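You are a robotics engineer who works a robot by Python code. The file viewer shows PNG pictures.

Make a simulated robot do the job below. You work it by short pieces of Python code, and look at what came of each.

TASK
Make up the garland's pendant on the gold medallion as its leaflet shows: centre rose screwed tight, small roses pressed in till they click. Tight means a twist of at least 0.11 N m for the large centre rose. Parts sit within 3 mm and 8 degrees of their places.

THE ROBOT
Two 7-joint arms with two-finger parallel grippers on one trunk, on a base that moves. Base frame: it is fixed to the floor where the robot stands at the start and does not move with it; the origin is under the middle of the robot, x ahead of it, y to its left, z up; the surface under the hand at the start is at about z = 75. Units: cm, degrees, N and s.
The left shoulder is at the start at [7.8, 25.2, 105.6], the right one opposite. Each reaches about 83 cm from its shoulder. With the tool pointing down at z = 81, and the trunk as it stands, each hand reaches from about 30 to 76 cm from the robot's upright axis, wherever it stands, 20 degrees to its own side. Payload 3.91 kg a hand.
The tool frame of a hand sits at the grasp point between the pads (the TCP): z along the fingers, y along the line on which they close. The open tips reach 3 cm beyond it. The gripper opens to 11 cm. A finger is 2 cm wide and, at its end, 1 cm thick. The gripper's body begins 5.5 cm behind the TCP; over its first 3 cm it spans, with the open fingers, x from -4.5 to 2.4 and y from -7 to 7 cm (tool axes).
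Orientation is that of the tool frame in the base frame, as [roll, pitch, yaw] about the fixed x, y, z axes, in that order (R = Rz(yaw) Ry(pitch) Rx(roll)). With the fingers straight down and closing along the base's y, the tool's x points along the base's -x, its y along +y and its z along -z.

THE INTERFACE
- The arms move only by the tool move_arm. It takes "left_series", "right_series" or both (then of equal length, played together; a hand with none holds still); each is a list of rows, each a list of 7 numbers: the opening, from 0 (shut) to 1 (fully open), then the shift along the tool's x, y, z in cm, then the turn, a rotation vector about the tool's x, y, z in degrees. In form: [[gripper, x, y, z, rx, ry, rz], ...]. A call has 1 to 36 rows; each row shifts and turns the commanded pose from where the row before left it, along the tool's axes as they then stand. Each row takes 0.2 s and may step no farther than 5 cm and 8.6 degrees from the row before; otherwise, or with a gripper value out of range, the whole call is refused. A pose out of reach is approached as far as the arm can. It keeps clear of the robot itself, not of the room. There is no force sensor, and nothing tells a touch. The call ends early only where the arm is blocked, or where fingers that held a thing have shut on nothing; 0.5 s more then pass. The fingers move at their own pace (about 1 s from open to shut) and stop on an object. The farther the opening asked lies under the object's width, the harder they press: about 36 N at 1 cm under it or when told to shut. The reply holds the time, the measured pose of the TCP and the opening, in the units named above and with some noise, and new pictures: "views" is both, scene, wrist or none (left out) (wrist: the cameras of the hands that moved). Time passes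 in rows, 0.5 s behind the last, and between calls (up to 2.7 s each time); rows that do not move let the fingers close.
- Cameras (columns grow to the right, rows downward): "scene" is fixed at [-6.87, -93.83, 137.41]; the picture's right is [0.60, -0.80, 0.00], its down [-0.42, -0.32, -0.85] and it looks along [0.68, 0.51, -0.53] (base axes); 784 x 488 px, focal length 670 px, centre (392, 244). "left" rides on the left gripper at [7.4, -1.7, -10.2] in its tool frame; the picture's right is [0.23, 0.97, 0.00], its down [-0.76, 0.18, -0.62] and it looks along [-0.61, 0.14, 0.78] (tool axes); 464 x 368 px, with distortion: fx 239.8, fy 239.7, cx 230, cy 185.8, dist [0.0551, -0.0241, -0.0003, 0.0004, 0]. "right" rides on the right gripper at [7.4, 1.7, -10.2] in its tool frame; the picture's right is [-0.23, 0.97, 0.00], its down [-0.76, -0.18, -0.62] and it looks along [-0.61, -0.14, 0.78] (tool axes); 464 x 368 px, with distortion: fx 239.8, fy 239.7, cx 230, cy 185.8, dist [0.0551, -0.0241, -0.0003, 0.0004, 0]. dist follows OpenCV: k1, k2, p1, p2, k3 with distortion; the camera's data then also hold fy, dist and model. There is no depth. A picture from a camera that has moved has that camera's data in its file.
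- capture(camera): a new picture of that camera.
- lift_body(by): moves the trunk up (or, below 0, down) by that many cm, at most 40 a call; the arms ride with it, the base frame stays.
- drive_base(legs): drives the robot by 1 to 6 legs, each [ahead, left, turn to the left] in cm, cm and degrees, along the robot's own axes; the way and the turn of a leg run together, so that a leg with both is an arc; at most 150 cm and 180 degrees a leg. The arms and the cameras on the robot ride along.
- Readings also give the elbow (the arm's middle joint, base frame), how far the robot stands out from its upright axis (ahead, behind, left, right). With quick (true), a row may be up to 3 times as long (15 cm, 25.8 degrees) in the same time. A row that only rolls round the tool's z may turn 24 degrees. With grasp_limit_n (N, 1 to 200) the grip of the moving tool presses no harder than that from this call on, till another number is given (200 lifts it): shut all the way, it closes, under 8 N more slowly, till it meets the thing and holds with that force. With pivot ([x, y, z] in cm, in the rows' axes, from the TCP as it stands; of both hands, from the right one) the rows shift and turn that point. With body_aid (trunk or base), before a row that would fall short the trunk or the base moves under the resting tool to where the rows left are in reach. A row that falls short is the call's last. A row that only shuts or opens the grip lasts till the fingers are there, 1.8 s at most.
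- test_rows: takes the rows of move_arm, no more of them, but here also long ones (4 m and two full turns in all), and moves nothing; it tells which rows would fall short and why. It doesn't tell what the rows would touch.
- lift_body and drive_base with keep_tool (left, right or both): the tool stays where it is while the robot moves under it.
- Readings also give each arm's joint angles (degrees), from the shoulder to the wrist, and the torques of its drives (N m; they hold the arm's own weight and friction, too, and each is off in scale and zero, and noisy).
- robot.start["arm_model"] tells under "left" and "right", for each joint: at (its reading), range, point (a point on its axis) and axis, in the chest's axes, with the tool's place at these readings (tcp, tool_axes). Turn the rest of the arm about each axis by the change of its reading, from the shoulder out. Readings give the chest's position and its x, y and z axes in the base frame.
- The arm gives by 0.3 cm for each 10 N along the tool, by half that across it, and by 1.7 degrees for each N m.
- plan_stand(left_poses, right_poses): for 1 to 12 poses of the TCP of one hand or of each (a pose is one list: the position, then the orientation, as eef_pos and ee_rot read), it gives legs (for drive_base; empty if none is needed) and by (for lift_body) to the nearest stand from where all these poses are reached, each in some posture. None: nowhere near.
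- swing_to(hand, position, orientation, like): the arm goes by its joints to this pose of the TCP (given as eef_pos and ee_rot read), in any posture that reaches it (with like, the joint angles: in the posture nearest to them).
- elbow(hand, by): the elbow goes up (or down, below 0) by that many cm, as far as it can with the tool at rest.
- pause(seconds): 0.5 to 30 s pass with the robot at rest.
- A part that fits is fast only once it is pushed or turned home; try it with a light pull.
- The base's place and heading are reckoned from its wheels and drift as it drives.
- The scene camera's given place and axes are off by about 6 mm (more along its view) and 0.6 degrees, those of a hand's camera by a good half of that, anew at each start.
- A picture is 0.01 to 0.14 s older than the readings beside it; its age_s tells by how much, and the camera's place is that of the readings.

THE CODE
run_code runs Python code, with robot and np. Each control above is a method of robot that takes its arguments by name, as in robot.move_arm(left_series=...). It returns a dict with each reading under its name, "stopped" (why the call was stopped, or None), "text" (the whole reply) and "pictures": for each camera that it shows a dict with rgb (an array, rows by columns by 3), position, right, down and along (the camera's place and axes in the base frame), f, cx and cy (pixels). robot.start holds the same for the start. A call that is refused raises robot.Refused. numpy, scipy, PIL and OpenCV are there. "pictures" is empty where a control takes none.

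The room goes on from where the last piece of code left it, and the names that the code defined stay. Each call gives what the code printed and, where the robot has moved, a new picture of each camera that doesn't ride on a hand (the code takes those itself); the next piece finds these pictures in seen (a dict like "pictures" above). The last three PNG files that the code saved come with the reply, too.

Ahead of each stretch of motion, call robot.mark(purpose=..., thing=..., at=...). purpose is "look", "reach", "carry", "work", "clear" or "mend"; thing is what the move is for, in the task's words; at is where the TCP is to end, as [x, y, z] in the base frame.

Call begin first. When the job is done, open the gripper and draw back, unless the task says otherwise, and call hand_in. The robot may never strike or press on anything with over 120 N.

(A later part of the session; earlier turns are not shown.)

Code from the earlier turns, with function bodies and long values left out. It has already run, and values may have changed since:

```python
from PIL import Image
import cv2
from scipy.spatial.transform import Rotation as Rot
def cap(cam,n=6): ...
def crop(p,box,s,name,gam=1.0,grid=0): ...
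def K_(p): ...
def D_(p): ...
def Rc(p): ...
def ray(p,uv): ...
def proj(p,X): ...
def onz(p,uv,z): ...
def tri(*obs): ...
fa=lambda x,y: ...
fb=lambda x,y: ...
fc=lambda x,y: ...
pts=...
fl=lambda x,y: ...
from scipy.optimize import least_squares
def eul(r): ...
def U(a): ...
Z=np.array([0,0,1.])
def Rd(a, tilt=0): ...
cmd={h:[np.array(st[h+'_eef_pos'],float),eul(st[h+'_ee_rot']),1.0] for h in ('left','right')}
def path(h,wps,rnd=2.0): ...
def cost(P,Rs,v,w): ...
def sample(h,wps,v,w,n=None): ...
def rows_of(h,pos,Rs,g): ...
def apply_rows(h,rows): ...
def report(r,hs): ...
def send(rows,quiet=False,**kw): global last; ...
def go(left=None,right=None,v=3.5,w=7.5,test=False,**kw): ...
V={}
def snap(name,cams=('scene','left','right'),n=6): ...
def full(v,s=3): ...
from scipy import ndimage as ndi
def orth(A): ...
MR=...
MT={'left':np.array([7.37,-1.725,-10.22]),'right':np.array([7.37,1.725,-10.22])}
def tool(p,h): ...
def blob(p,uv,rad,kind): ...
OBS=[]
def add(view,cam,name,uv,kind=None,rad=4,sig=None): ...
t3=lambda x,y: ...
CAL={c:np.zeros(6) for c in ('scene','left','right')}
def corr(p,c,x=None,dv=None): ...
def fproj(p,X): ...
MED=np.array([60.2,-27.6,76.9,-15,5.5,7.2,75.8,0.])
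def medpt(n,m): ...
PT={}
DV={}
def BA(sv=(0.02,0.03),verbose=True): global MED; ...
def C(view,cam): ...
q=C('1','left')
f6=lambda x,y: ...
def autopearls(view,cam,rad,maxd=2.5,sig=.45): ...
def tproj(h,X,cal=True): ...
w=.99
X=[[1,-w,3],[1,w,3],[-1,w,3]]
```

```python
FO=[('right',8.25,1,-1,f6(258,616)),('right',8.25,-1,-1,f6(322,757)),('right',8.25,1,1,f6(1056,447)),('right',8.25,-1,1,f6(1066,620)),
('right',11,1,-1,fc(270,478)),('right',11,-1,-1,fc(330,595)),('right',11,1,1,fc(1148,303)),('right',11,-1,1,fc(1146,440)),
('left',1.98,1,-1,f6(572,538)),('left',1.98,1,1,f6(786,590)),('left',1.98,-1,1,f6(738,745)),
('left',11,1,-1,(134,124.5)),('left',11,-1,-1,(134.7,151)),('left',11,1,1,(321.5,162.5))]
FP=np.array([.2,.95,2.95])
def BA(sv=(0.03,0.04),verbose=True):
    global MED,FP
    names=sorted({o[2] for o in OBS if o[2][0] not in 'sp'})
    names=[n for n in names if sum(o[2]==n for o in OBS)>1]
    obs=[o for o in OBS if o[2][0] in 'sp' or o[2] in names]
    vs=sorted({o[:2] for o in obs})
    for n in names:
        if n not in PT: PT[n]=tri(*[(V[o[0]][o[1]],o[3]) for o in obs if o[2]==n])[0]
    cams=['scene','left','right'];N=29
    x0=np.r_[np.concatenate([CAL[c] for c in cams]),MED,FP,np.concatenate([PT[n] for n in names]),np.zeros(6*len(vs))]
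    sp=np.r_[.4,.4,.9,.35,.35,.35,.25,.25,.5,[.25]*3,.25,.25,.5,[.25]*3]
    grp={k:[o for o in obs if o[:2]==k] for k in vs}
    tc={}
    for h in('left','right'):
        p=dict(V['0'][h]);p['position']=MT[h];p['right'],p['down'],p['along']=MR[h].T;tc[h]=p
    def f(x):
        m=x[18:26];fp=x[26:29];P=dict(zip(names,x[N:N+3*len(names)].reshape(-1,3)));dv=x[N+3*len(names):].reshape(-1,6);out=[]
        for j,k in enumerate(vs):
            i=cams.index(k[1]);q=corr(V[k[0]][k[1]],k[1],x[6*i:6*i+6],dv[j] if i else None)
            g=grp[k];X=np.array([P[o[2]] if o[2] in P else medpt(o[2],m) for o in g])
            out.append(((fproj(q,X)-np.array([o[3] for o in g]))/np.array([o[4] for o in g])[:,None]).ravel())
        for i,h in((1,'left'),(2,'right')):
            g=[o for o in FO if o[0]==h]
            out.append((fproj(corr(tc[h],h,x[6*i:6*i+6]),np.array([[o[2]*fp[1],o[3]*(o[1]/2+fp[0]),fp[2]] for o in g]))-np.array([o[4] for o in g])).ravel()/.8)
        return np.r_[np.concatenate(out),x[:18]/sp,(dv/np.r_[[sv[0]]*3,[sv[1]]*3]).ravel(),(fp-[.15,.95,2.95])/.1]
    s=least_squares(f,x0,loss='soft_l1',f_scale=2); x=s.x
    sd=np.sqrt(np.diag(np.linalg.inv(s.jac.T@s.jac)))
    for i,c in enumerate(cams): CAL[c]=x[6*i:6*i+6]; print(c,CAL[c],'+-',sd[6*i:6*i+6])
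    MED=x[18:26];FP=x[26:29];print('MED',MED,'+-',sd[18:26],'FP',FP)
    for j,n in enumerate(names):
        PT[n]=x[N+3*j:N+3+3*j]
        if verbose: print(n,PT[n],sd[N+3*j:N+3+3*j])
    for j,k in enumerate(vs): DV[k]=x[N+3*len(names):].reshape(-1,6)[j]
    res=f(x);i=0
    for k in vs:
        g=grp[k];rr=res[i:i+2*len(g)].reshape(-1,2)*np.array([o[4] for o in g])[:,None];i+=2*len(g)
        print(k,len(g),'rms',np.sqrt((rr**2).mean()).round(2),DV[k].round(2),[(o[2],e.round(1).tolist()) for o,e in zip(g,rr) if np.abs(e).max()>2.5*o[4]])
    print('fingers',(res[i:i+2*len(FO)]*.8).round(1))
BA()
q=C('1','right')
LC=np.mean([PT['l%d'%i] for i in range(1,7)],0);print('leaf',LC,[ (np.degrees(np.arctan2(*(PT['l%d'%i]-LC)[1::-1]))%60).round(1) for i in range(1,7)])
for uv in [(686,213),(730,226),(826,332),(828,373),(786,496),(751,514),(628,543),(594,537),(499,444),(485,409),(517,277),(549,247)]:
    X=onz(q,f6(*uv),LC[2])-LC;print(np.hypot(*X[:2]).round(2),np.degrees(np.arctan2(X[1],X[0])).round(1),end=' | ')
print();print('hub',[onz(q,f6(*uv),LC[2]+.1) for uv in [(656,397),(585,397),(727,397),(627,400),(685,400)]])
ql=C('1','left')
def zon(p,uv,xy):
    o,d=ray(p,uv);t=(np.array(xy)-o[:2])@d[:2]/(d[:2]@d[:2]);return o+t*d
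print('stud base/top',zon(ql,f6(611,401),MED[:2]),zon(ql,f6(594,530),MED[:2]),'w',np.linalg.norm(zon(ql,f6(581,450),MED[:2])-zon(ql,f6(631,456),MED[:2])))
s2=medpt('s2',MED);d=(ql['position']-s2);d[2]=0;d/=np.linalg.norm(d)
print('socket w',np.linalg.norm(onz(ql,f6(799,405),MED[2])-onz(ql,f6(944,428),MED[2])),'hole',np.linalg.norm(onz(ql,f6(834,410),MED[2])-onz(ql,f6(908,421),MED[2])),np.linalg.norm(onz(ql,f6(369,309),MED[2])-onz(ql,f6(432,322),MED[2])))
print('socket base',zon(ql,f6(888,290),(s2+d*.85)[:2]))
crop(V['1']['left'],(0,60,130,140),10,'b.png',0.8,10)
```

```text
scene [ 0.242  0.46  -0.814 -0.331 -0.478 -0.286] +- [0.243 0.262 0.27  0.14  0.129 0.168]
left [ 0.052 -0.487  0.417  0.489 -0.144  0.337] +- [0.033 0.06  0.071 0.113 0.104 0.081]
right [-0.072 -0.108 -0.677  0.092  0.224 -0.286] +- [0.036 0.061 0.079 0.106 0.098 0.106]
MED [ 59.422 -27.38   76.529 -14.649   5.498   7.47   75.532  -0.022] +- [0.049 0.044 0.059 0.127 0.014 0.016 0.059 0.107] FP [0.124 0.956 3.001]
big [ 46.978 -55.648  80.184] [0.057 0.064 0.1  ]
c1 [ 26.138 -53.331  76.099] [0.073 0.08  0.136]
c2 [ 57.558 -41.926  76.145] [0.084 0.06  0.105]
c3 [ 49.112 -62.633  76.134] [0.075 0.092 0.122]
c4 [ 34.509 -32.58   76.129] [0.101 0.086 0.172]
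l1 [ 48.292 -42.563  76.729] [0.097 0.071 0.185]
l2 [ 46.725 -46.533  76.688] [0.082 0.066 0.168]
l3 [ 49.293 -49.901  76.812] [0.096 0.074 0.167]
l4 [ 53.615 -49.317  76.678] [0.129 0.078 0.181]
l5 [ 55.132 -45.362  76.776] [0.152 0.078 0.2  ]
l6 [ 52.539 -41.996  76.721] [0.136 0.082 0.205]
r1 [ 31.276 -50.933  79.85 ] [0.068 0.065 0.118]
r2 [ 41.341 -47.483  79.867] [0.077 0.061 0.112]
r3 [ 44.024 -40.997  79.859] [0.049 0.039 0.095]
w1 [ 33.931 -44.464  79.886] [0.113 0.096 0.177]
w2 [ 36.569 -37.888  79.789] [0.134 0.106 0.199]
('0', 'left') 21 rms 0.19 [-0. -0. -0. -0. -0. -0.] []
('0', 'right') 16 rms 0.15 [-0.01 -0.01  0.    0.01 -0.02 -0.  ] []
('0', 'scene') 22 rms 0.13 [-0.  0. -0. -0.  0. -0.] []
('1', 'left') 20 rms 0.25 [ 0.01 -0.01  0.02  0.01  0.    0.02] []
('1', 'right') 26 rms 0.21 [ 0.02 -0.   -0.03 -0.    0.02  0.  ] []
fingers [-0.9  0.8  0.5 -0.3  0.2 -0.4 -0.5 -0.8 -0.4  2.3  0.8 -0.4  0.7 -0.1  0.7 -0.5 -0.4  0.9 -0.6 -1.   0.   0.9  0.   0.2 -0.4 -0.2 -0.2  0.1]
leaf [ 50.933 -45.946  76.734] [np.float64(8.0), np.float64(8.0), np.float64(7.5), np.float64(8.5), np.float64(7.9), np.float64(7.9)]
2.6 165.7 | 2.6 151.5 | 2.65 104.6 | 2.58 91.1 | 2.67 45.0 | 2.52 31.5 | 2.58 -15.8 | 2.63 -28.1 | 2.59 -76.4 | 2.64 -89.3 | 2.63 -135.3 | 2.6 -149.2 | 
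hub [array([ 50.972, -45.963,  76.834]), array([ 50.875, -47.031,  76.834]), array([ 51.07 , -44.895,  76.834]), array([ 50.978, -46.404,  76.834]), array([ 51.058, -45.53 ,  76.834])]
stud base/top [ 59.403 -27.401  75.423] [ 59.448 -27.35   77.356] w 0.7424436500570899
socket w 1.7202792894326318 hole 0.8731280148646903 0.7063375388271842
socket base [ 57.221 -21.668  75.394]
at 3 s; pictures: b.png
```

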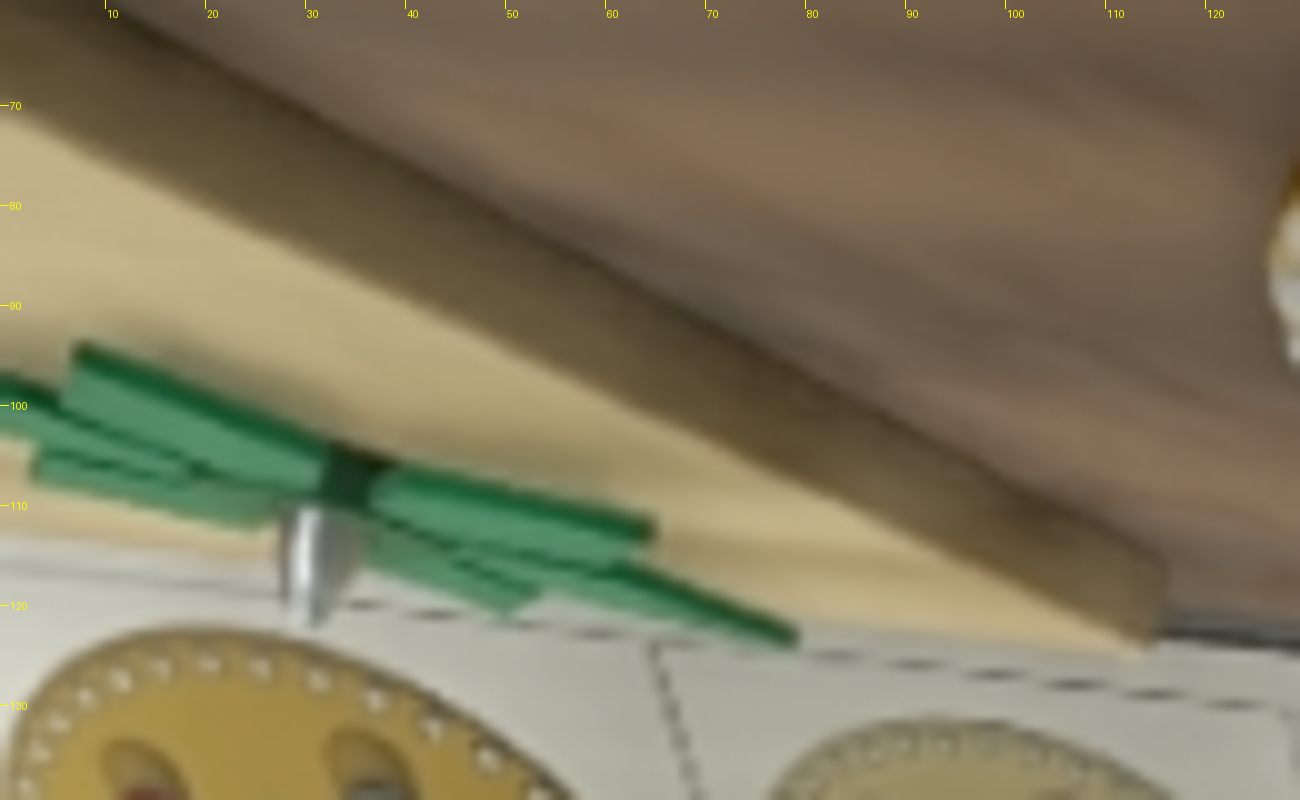

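```python
def sync(v,hs=('left','right')):
    for h in hs:
        p,R=tool(v[h],h); print('sync',h,p.round(2),(p-cmd[h][0]).round(2),Rot.from_matrix(R@cmd[h][1].T).as_rotvec(degrees=True).round(2)); cmd[h][0],cmd[h][1]=p,R
def where(v,hs=('left','right')):
    for h in hs:
        p,R=tool(v[h],h); print('at',h,p.round(3),'off',(p-cmd[h][0]).round(3),Rot.from_matrix(R@cmd[h][1].T).as_rotvec(degrees=True).round(2))
sync(V['1'])
M=np.r_[MED[:2],75.42]
RL=Rd(127,50)
cL=M+U(135.3)*6.58
tcpL=cL-RL@np.array([.96,0,3.0])
print(tcpL)
g=np.array([50.95,-45.95,79.36])
robot.mark(purpose='reach',thing='leaf star (right hand) and medallion rim (left hand)',at=g.tolist())
r=go(left=[(tcpL+Z*1.5,RL,.15),(tcpL+Z*.12,RL,.15)],right=[(g+Z*3,Rd(188),.66),(g,Rd(188),.66)],v=1.6)
v=snap('2');where(v);full(v)
```

```text
sync left [ 53.4  -20.74  81.93] [-0.09  0.15  0.14] [ 0.25 -0.12  0.08]
sync right [ 50.45 -45.86  87.16] [ 0.15  0.14 -0.14] [ 0.01 -0.01 -0.03]
[ 53.733 -21.409  78.084]
t 4.5 stopped None chest [5.99, 0.01, 106.73]
left pos [53.96, -21.44, 78.04] err [ 0.23 -0.03 -0.16] roterr [-0.31  0.08 -0.01] grip 1.69
   q [108.8, -4.3, -100.6, 78.1, -141.2, 39.4, -125.7] tau [15.91, -1.3, 7.23, 1.09, -0.44, -0.4, 0.18] elbow [39.53, 19.62, 97.05]
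right pos [50.81, -46.06, 79.43] err [-0.14 -0.11  0.07] roterr [0.09 0.11 0.1 ] grip 7.24
   q [-23.9, 122.1, 28.1, 93.2, 108.2, -58.0, 12.3] tau [11.07, 8.55, 6.86, -1.62, -0.16, 0.05, -0.18] elbow [25.21, -52.64, 113.61]
at left [ 54.063 -21.439  78.152] off [ 0.33  -0.03  -0.052] [-0.35  0.07 -0.1 ]
at right [ 50.779 -45.992  79.291] off [-0.171 -0.042 -0.069] [0.13 0.06 0.13]
at 5 s; pictures: scene, a.png, b.png, c.png
```

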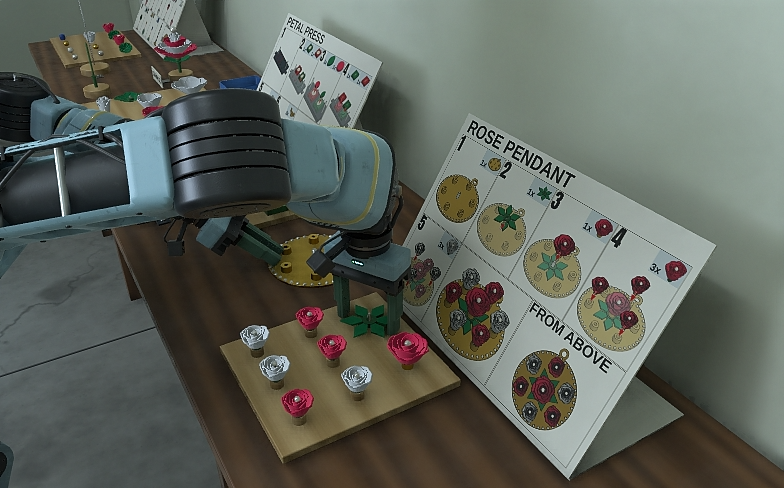

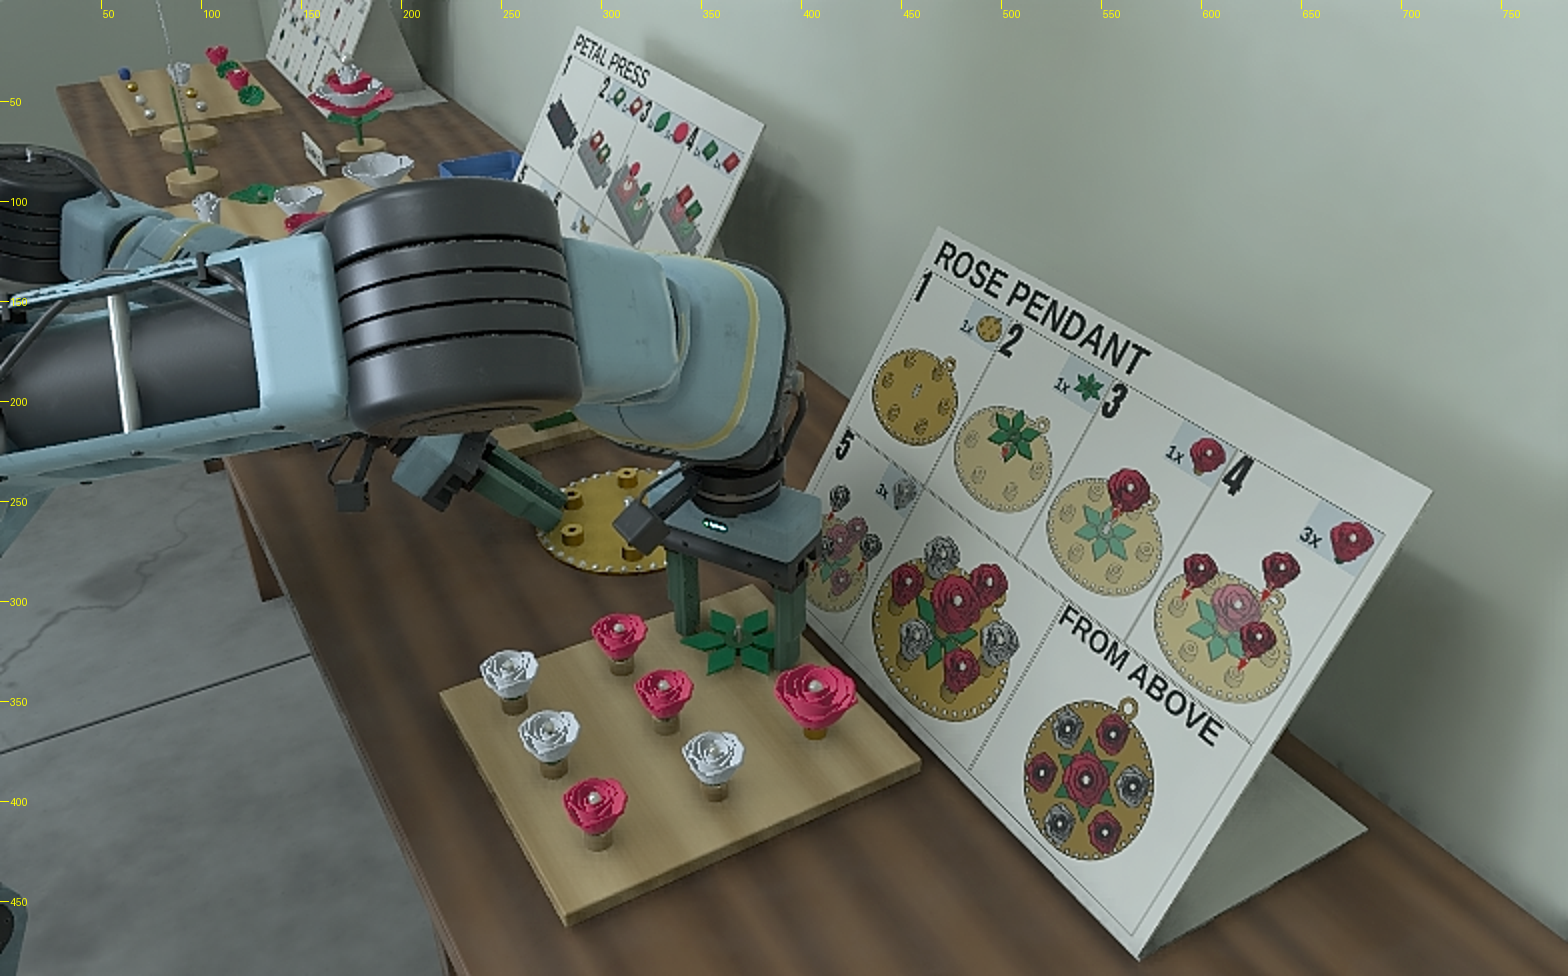

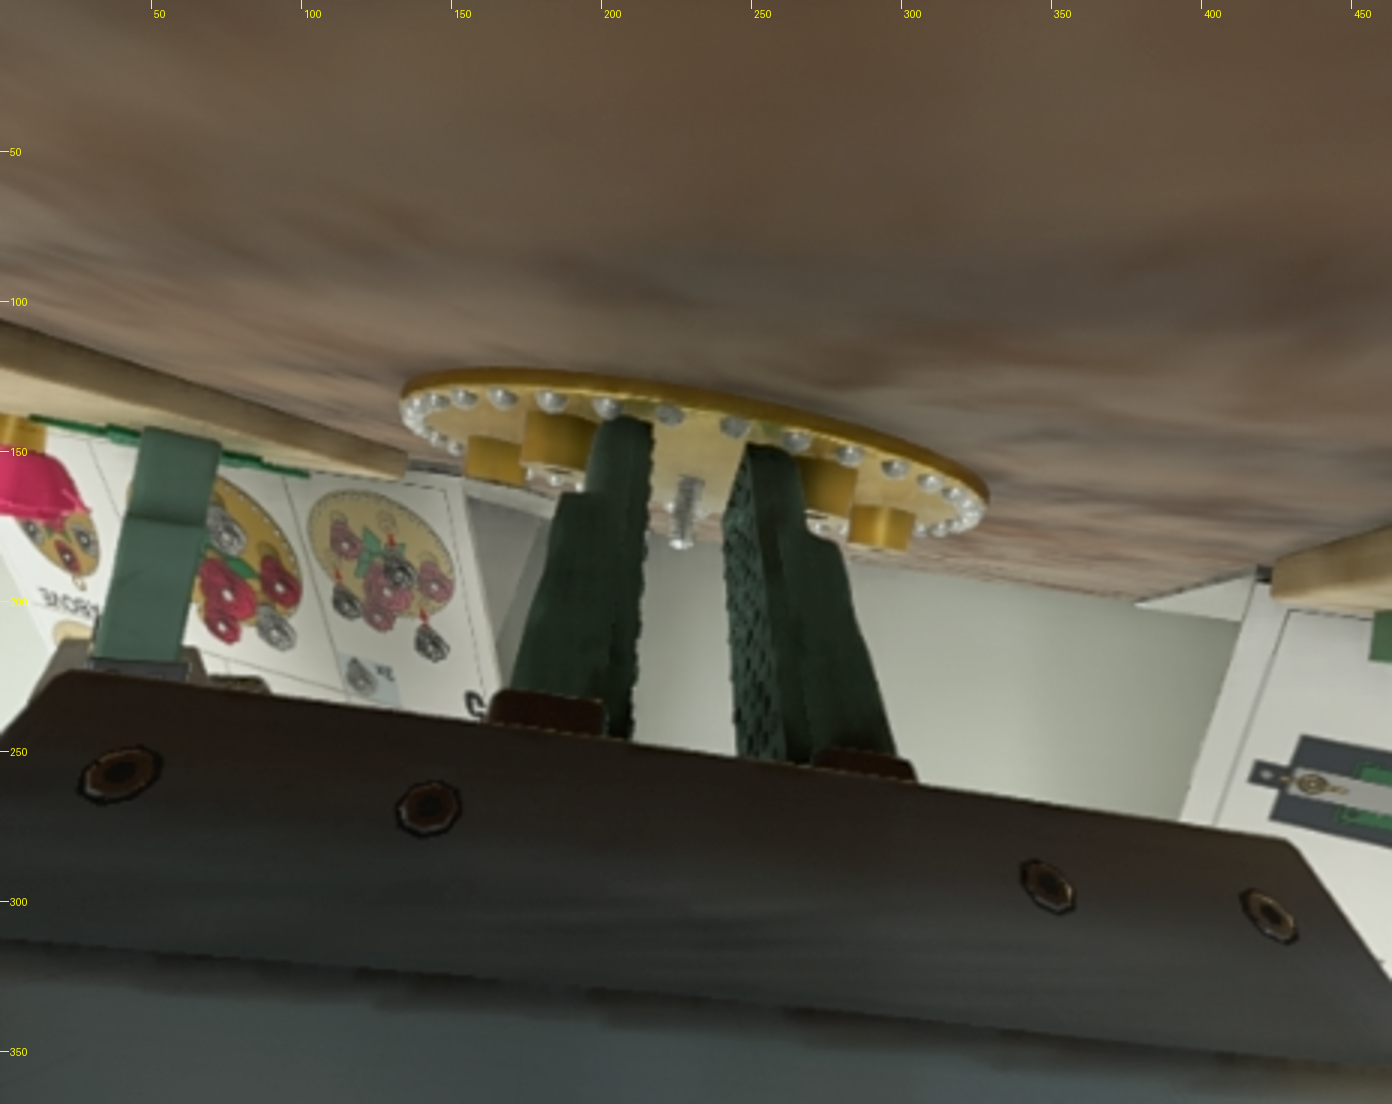

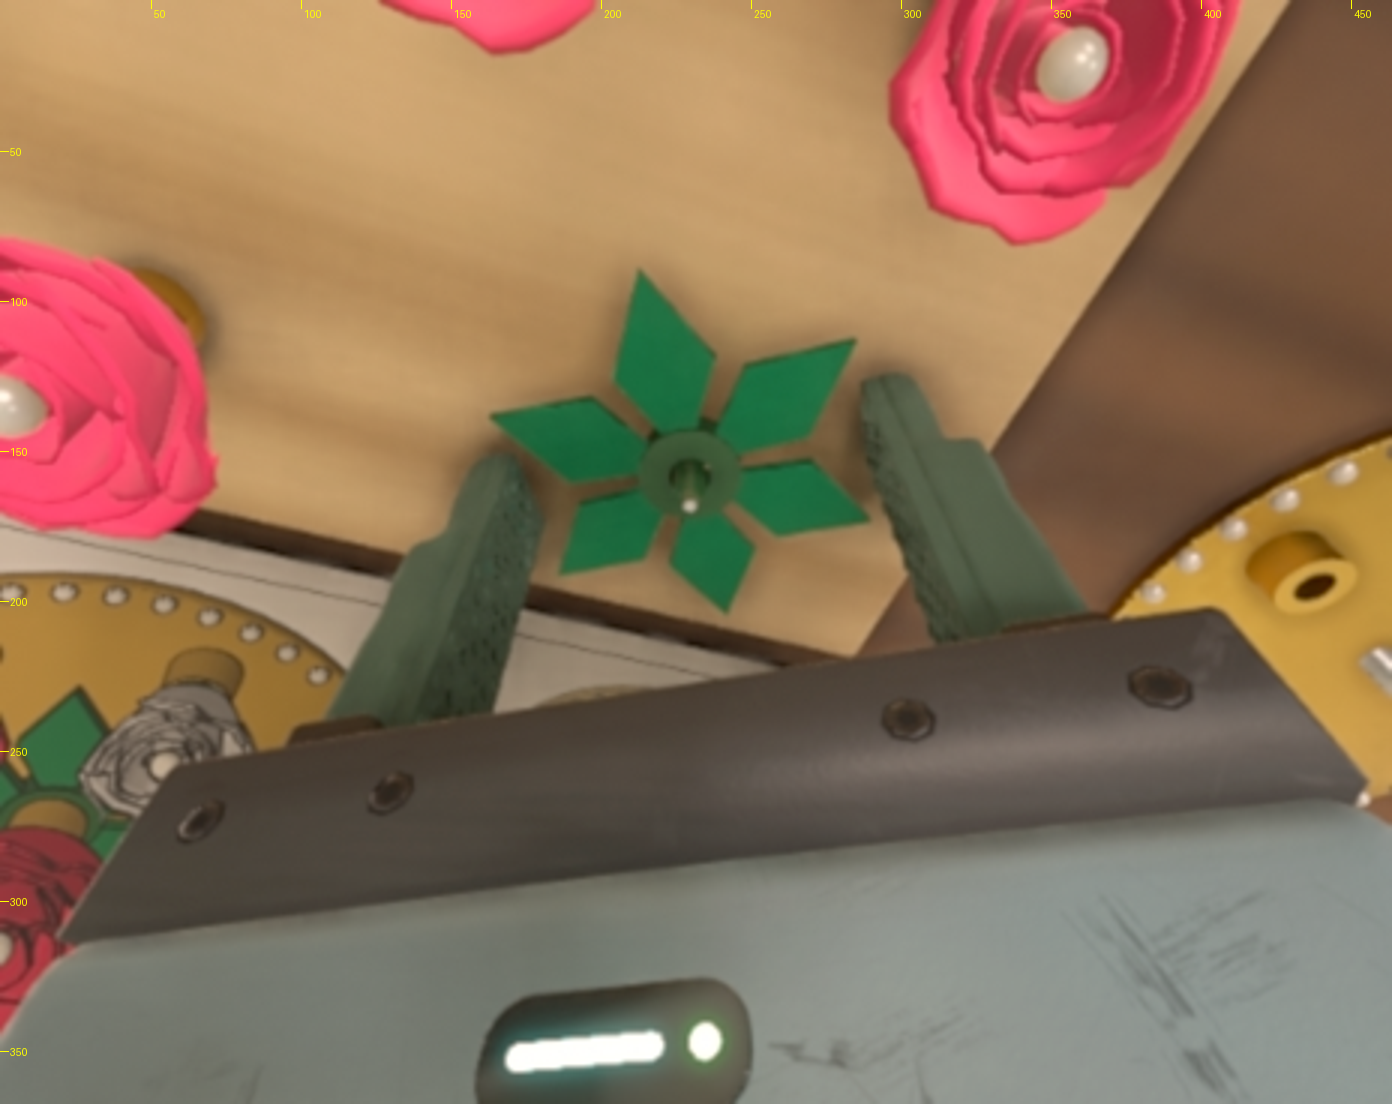

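```python
for k,uv in dict(l1=(858,337),l2=(639,267),l3=(488,414),l4=(559,576),l5=(727,614),l6=(872,521)).items(): add('2','right',k,t3(*uv),sig=.8)
add('2','right','r3',t3(1072,65),'pearl',17,sig=.4);add('2','right','s4',t3(1315,587),'dark',10,sig=.3)
autopearls('2','right',7,4);autopearls('2','left',7,2,sig=.6)
OBS[:]=[o for o in OBS if not(o[:2]==('2','left') and not 12<=int(o[2][1:])<=22)]
BA()
def leafpts(p,z,c0,a0,verbose=True):
    # fit the star's outline (top edges) in plane z: returns centre, angle
    a=p['rgb'].astype(np.float32); gm=(a[...,1]-a[...,0])/(a[...,1]+a[...,0]+10)
    s=.02;xs=np.arange(-5,5,s);X,Y=np.meshgrid(xs,xs)
    uv=fproj(p,np.c_[X.ravel()+c0[0],Y.ravel()+c0[1],np.full(X.size,z)])-.5
    im=cv2.remap(p['rgb'],uv[:,0].reshape(X.shape).astype(np.float32),uv[:,1].reshape(X.shape).astype(np.float32),cv2.INTER_CUBIC)
    return im
def topview(p,c0,half=5,n=1000,name='c.png',circles=(),lines=(),gam=.7):
    xs=(np.arange(n)+.5)/n*2*half-half;X,Y=np.meshgrid(xs,-xs)
    uv=fproj(p,np.c_[X.ravel()+c0[0],Y.ravel()+c0[1],np.full(X.size,c0[2])])-.5
    im=cv2.remap(p['rgb'],uv[:,0].reshape(X.shape).astype(np.float32),uv[:,1].reshape(X.shape).astype(np.float32),cv2.INTER_CUBIC)
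    im=(255*(im/255.)**gam).astype(np.uint8);k=n/2/half
    for r in circles: cv2.circle(im,(n//2,n//2),int(r*k),(0,255,255),1,cv2.LINE_AA)
    for a in lines: u=U(a);cv2.line(im,(n//2,n//2),(int(n/2+u[0]*n),int(n/2-u[1]*n)),(255,255,0),1,cv2.LINE_AA)
    if name: Image.fromarray(im).save(name)
    return im
LC=np.mean([PT['l%d'%i] for i in range(1,7)],0);print(LC)
topview(C('2','right'),LC,circles=(.45,1.1,4.25),lines=range(8,360,60))
crop(v['left'],(0,100,140,230),8,'a.png',.7,10)
crop(v['left'],(160,110,300,200),9,'b.png',.6,10)
p,R=tool(v['left'],'left');print([ (p+R@np.array([.96,y,3])).round(2) for y in(-1.5,1.5)])
```

```text
2 right [25, 26, 27, 28, 29]
2 left [5, 10, 11, 12, 13, 19, 20, 21, 25, 28]
scene [ 0.269  0.563 -0.864 -0.287 -0.487 -0.281] +- [0.236 0.254 0.257 0.135 0.124 0.164]
left [ 0.054 -0.483  0.451  0.505 -0.185  0.368] +- [0.032 0.058 0.067 0.11  0.102 0.076]
right [-0.058 -0.08  -0.654  0.167  0.186 -0.269] +- [0.035 0.056 0.07  0.095 0.091 0.102]
MED [ 59.414 -27.389  76.517 -14.635   5.498   7.469  75.528  -0.12 ] +- [0.04  0.041 0.053 0.123 0.013 0.015 0.052 0.097] FP [0.115 0.954 2.987]
big [ 46.956 -55.683  80.163] [0.052 0.055 0.095]
c1 [ 26.121 -53.351  76.048] [0.068 0.073 0.129]
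c2 [ 57.549 -41.941  76.117] [0.08  0.055 0.101]
c3 [ 49.079 -62.672  76.121] [0.07  0.083 0.118]
c4 [ 34.506 -32.578  76.084] [0.099 0.085 0.168]
l1 [ 48.271 -42.585  76.687] [0.086 0.055 0.182]
l2 [ 46.683 -46.549  76.656] [0.068 0.046 0.163]
l3 [ 49.244 -49.926  76.764] [0.084 0.06  0.151]
l4 [ 53.59  -49.352  76.668] [0.117 0.061 0.158]
l5 [ 55.117 -45.393  76.738] [0.148 0.055 0.178]
l6 [ 52.537 -42.011  76.71 ] [0.133 0.065 0.192]
r1 [ 31.266 -50.949  79.799] [0.064 0.059 0.111]
r2 [ 41.335 -47.495  79.823] [0.074 0.056 0.107]
r3 [ 44.003 -41.003  79.815] [0.043 0.035 0.086]
w1 [ 33.927 -44.473  79.838] [0.111 0.094 0.173]
w2 [ 36.568 -37.891  79.747] [0.132 0.105 0.196]
('0', 'left') 21 rms 0.19 [-0.    0.    0.   -0.01  0.   -0.  ] []
('0', 'right') 16 rms 0.18 [-0.01 -0.01 -0.    0.01 -0.01  0.  ] []
('0', 'scene') 22 rms 0.14 [-0. -0.  0.  0. -0. -0.] []
('1', 'left') 20 rms 0.26 [ 0.01 -0.02  0.01  0.02  0.    0.01] []
('1', 'right') 26 rms 0.22 [-0.   -0.01 -0.07 -0.    0.03  0.01] []
('2', 'left') 5 rms 0.34 [-0.01  0.    0.01 -0.   -0.01  0.  ] []
('2', 'right') 13 rms 0.22 [ 0.03  0.02  0.03 -0.   -0.   -0.01] []
fingers [-0.7  0.9  0.5 -0.3  0.3 -0.4 -0.5 -0.7 -0.4  2.4  1.1 -0.4  0.7 -0.1  0.7 -0.5 -0.5  0.8 -0.6 -1.1 -0.   0.9 -0.   0.1 -0.4 -0.4 -0.2 -0. ]
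[ 50.907 -45.969  76.704]
[array([ 53.87, -23.7 ,  75.5 ]), array([ 56.27, -21.9 ,  75.49])]
at 5 s; pictures: c.png, a.png, b.png
```

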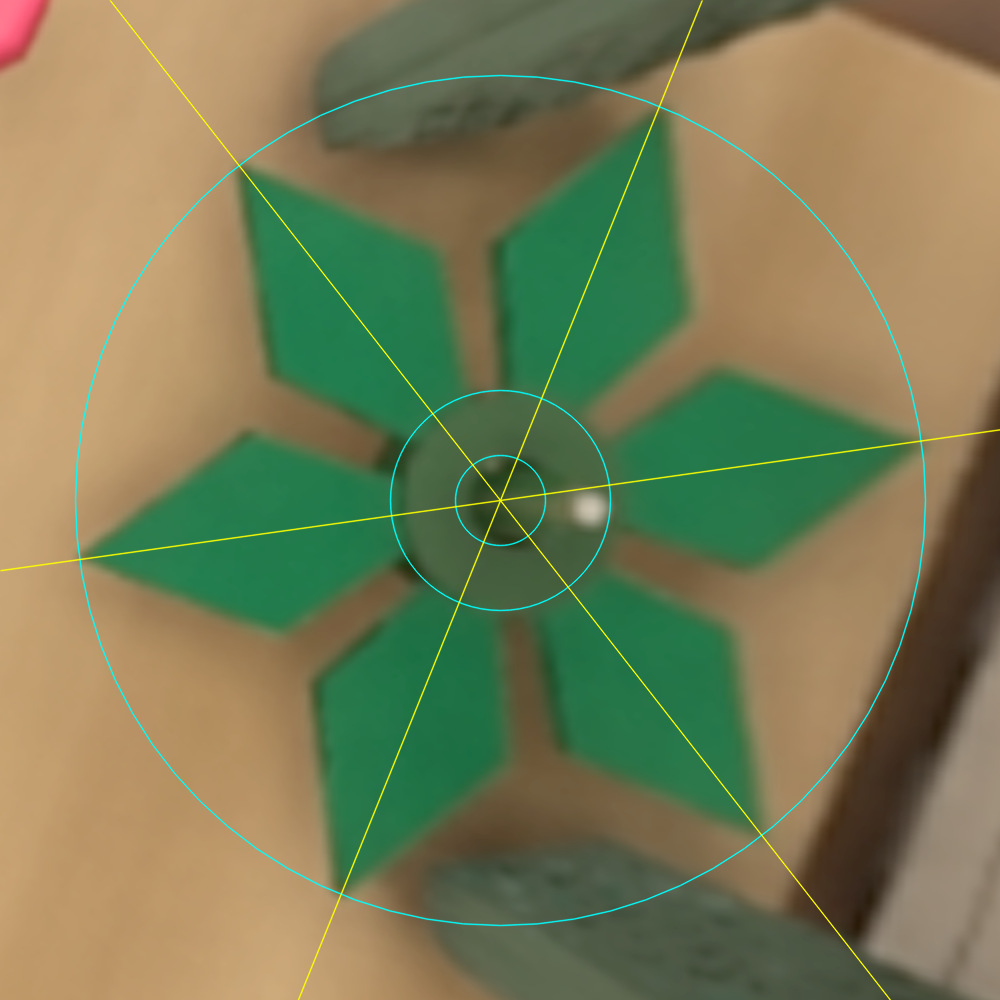

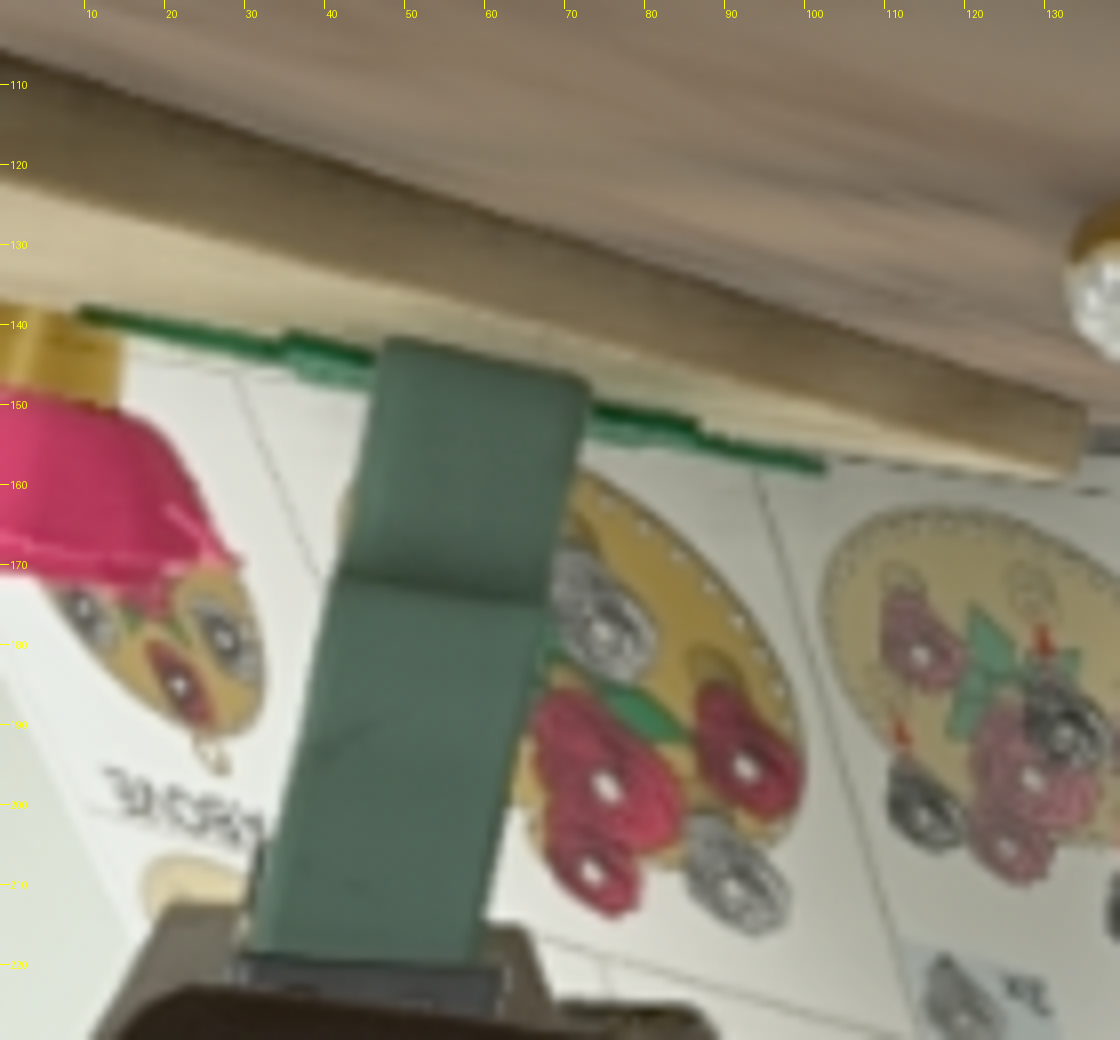

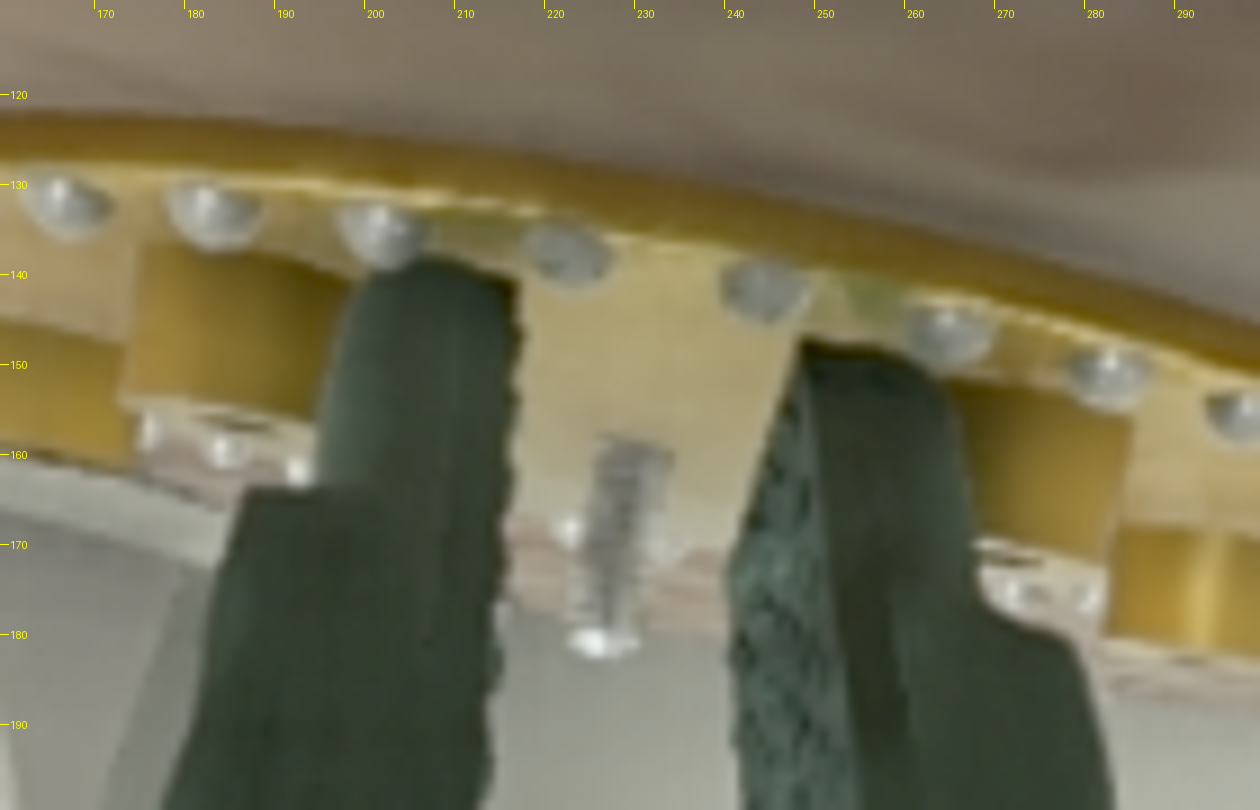

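```python
def rel(h,d,n=1,g=None,rot=(0,0,0)):
    # n equal rows: base-frame shift d, tool-frame turn rot
    p,R,g0=cmd[h];g=g0 if g is None else g
    s=np.arange(1,n+1)/n
    return rows_of(h,[p+np.array(d,float)*t for t in s],[R@Rot.from_rotvec(np.array(rot,float)*t,degrees=True).as_matrix() for t in s],[g]*n)
r=send({'left':rel('left',[-.12,0,-.4],2),'right':rel('right',[.13,.02,0],2,g=.6)},quiet=True,grasp_limit_n=15)
r=send({'right':rel('right',[0,0,0],1,g=0)})
report(r,['left'])
v=snap('3');where(v)
topview(C('3','right'),LC,circles=(.45,1.1,4.25),lines=range(8,360,60))
crop(v['left'],(160,110,300,200),9,'b.png',.6,10)
```

```text
t 5.9 stopped None chest [5.97, 0.03, 106.74]
right pos [50.92, -45.94, 79.46] err [-0.16 -0.01  0.1 ] roterr [-0.  -0.   0.1] grip 6.0
   q [-24.0, 122.3, 28.3, 92.9, 108.4, -58.1, 12.3] tau [10.82, 8.75, 6.86, -1.48, -0.2, 0.05, -0.11] elbow [25.0, -52.53, 113.99]
t 5.9 stopped None chest [5.97, 0.03, 106.74]
left pos [53.83, -21.43, 78.02] err [ 0.22 -0.02  0.22] roterr [-0.71 -0.38  0.05] grip 1.68
   q [108.4, -4.1, -100.5, 78.5, -142.6, 39.5, -125.0] tau [12.48, -1.41, 4.13, 1.18, 0.35, 0.0, 0.14] elbow [39.48, 19.97, 96.86]
at left [ 54.019 -21.275  78.008] off [0.406 0.134 0.204] [-0.65 -0.44  0.08]
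at right [ 51.086 -45.931  79.464] off [ 0.006 -0.001  0.104] [-0.03 -0.03  0.2 ]
at 6 s; pictures: scene, c.png, b.png
```

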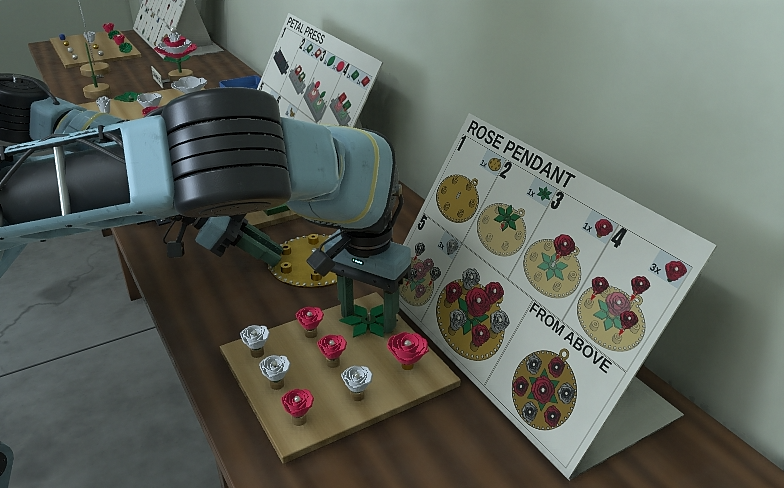

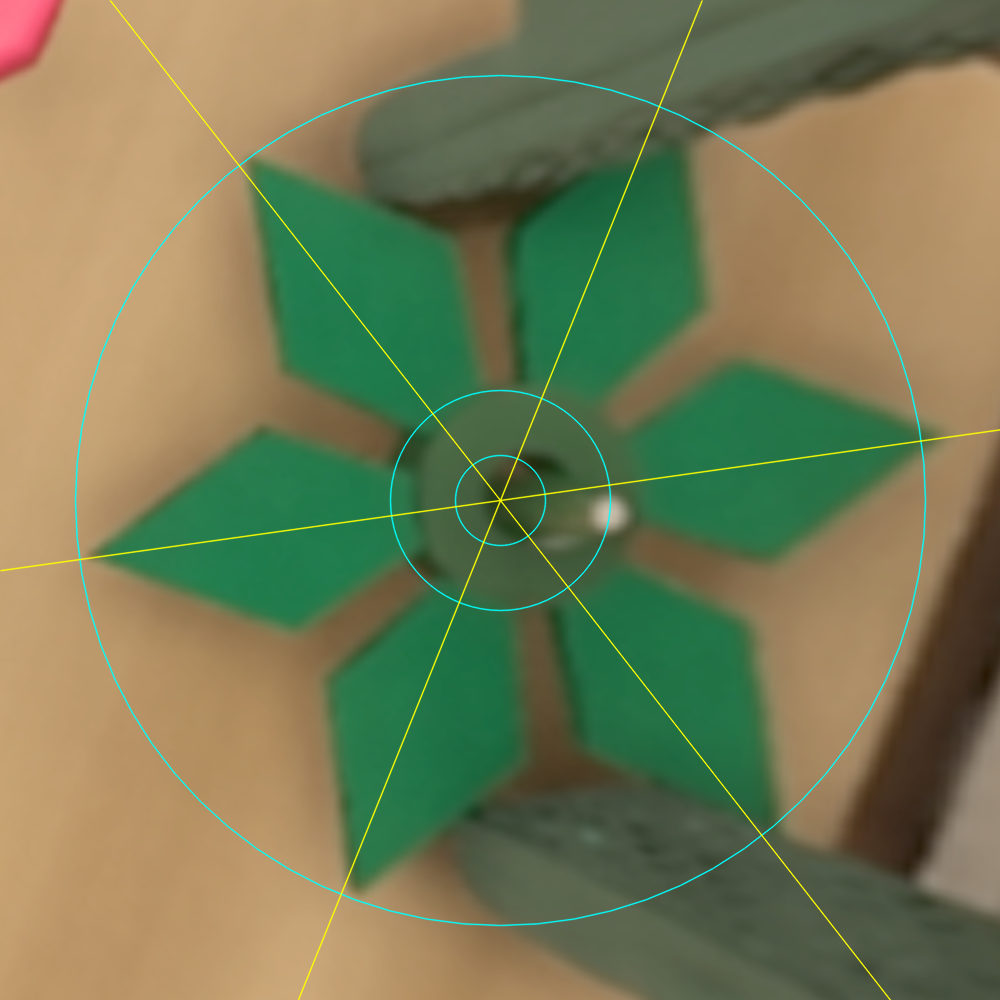

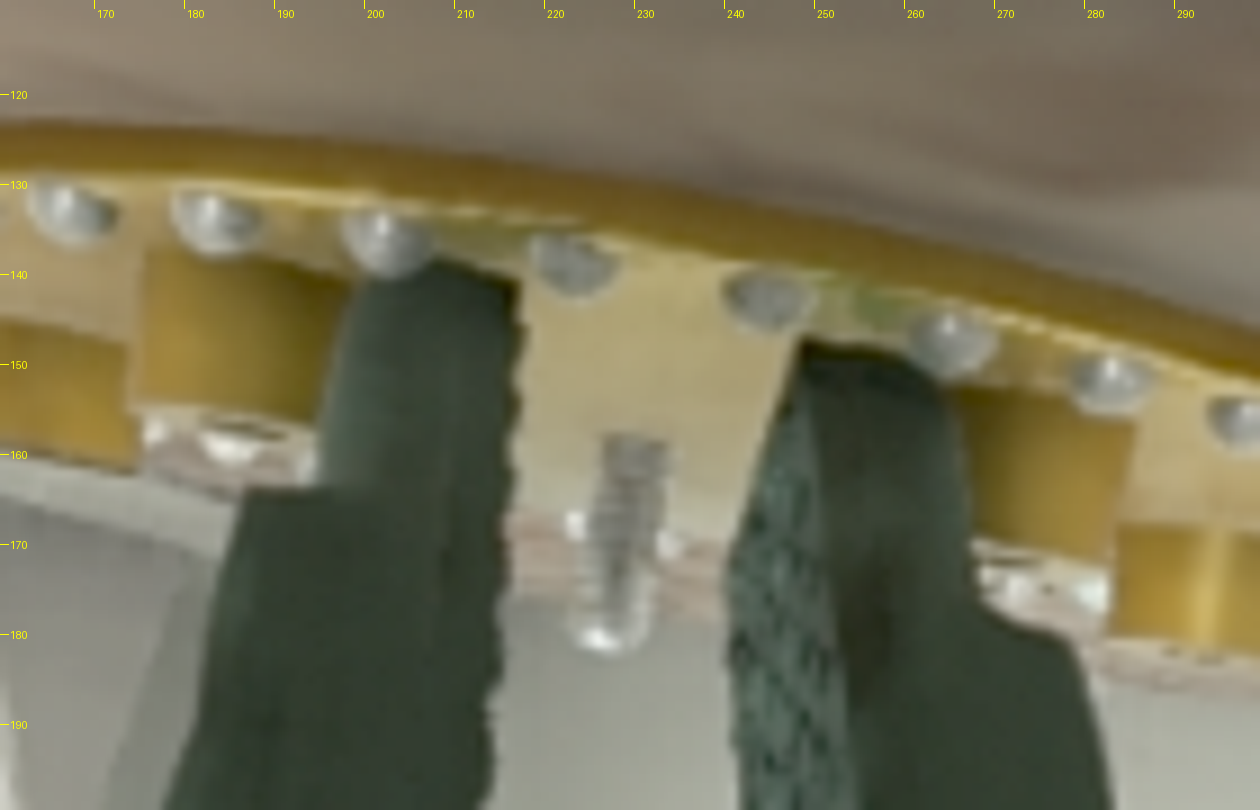

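```python
cmd['right'][0]=cmd['right'][0]+np.array([-.07,-.03,.05])
M=np.r_[MED[:2],75.42]
robot.mark(purpose='carry',thing='leaf star onto the medallion stud',at=[M[0],M[1],78.75])
p=cmd['right'][0]
r=go(right=[(p+Z*2.6,None,None),(p+[.5,1.1,3.6],None,None),([M[0]-.5,M[1]-1.1,82.4],Rd(195.4),None),([M[0],M[1],81.2],Rd(195.4),None)],v=2.6)
v=snap('4');where(v);full(v)
```

```text
t 8.6 stopped None chest [6.09, -0.04, 106.71]
right pos [59.33, -27.29, 81.06] err [-0.08  0.1  -0.14] roterr [-0.22  0.04  0.  ] grip 5.98
   q [-42.4, 143.2, 55.4, 82.9, 106.3, -67.1, 23.7] tau [15.17, 1.16, 6.75, -1.29, -0.04, 0.21, -0.2] elbow [35.7, -43.12, 111.24]
at left [ 54.007 -21.287  78.006] off [0.394 0.122 0.202] [-0.66 -0.43  0.06]
at right [ 59.343 -27.297  81.109] off [-0.072  0.092 -0.091] [-0.04  0.01 -0.02]
at 9 s; pictures: scene, a.png, b.png, c.png
```

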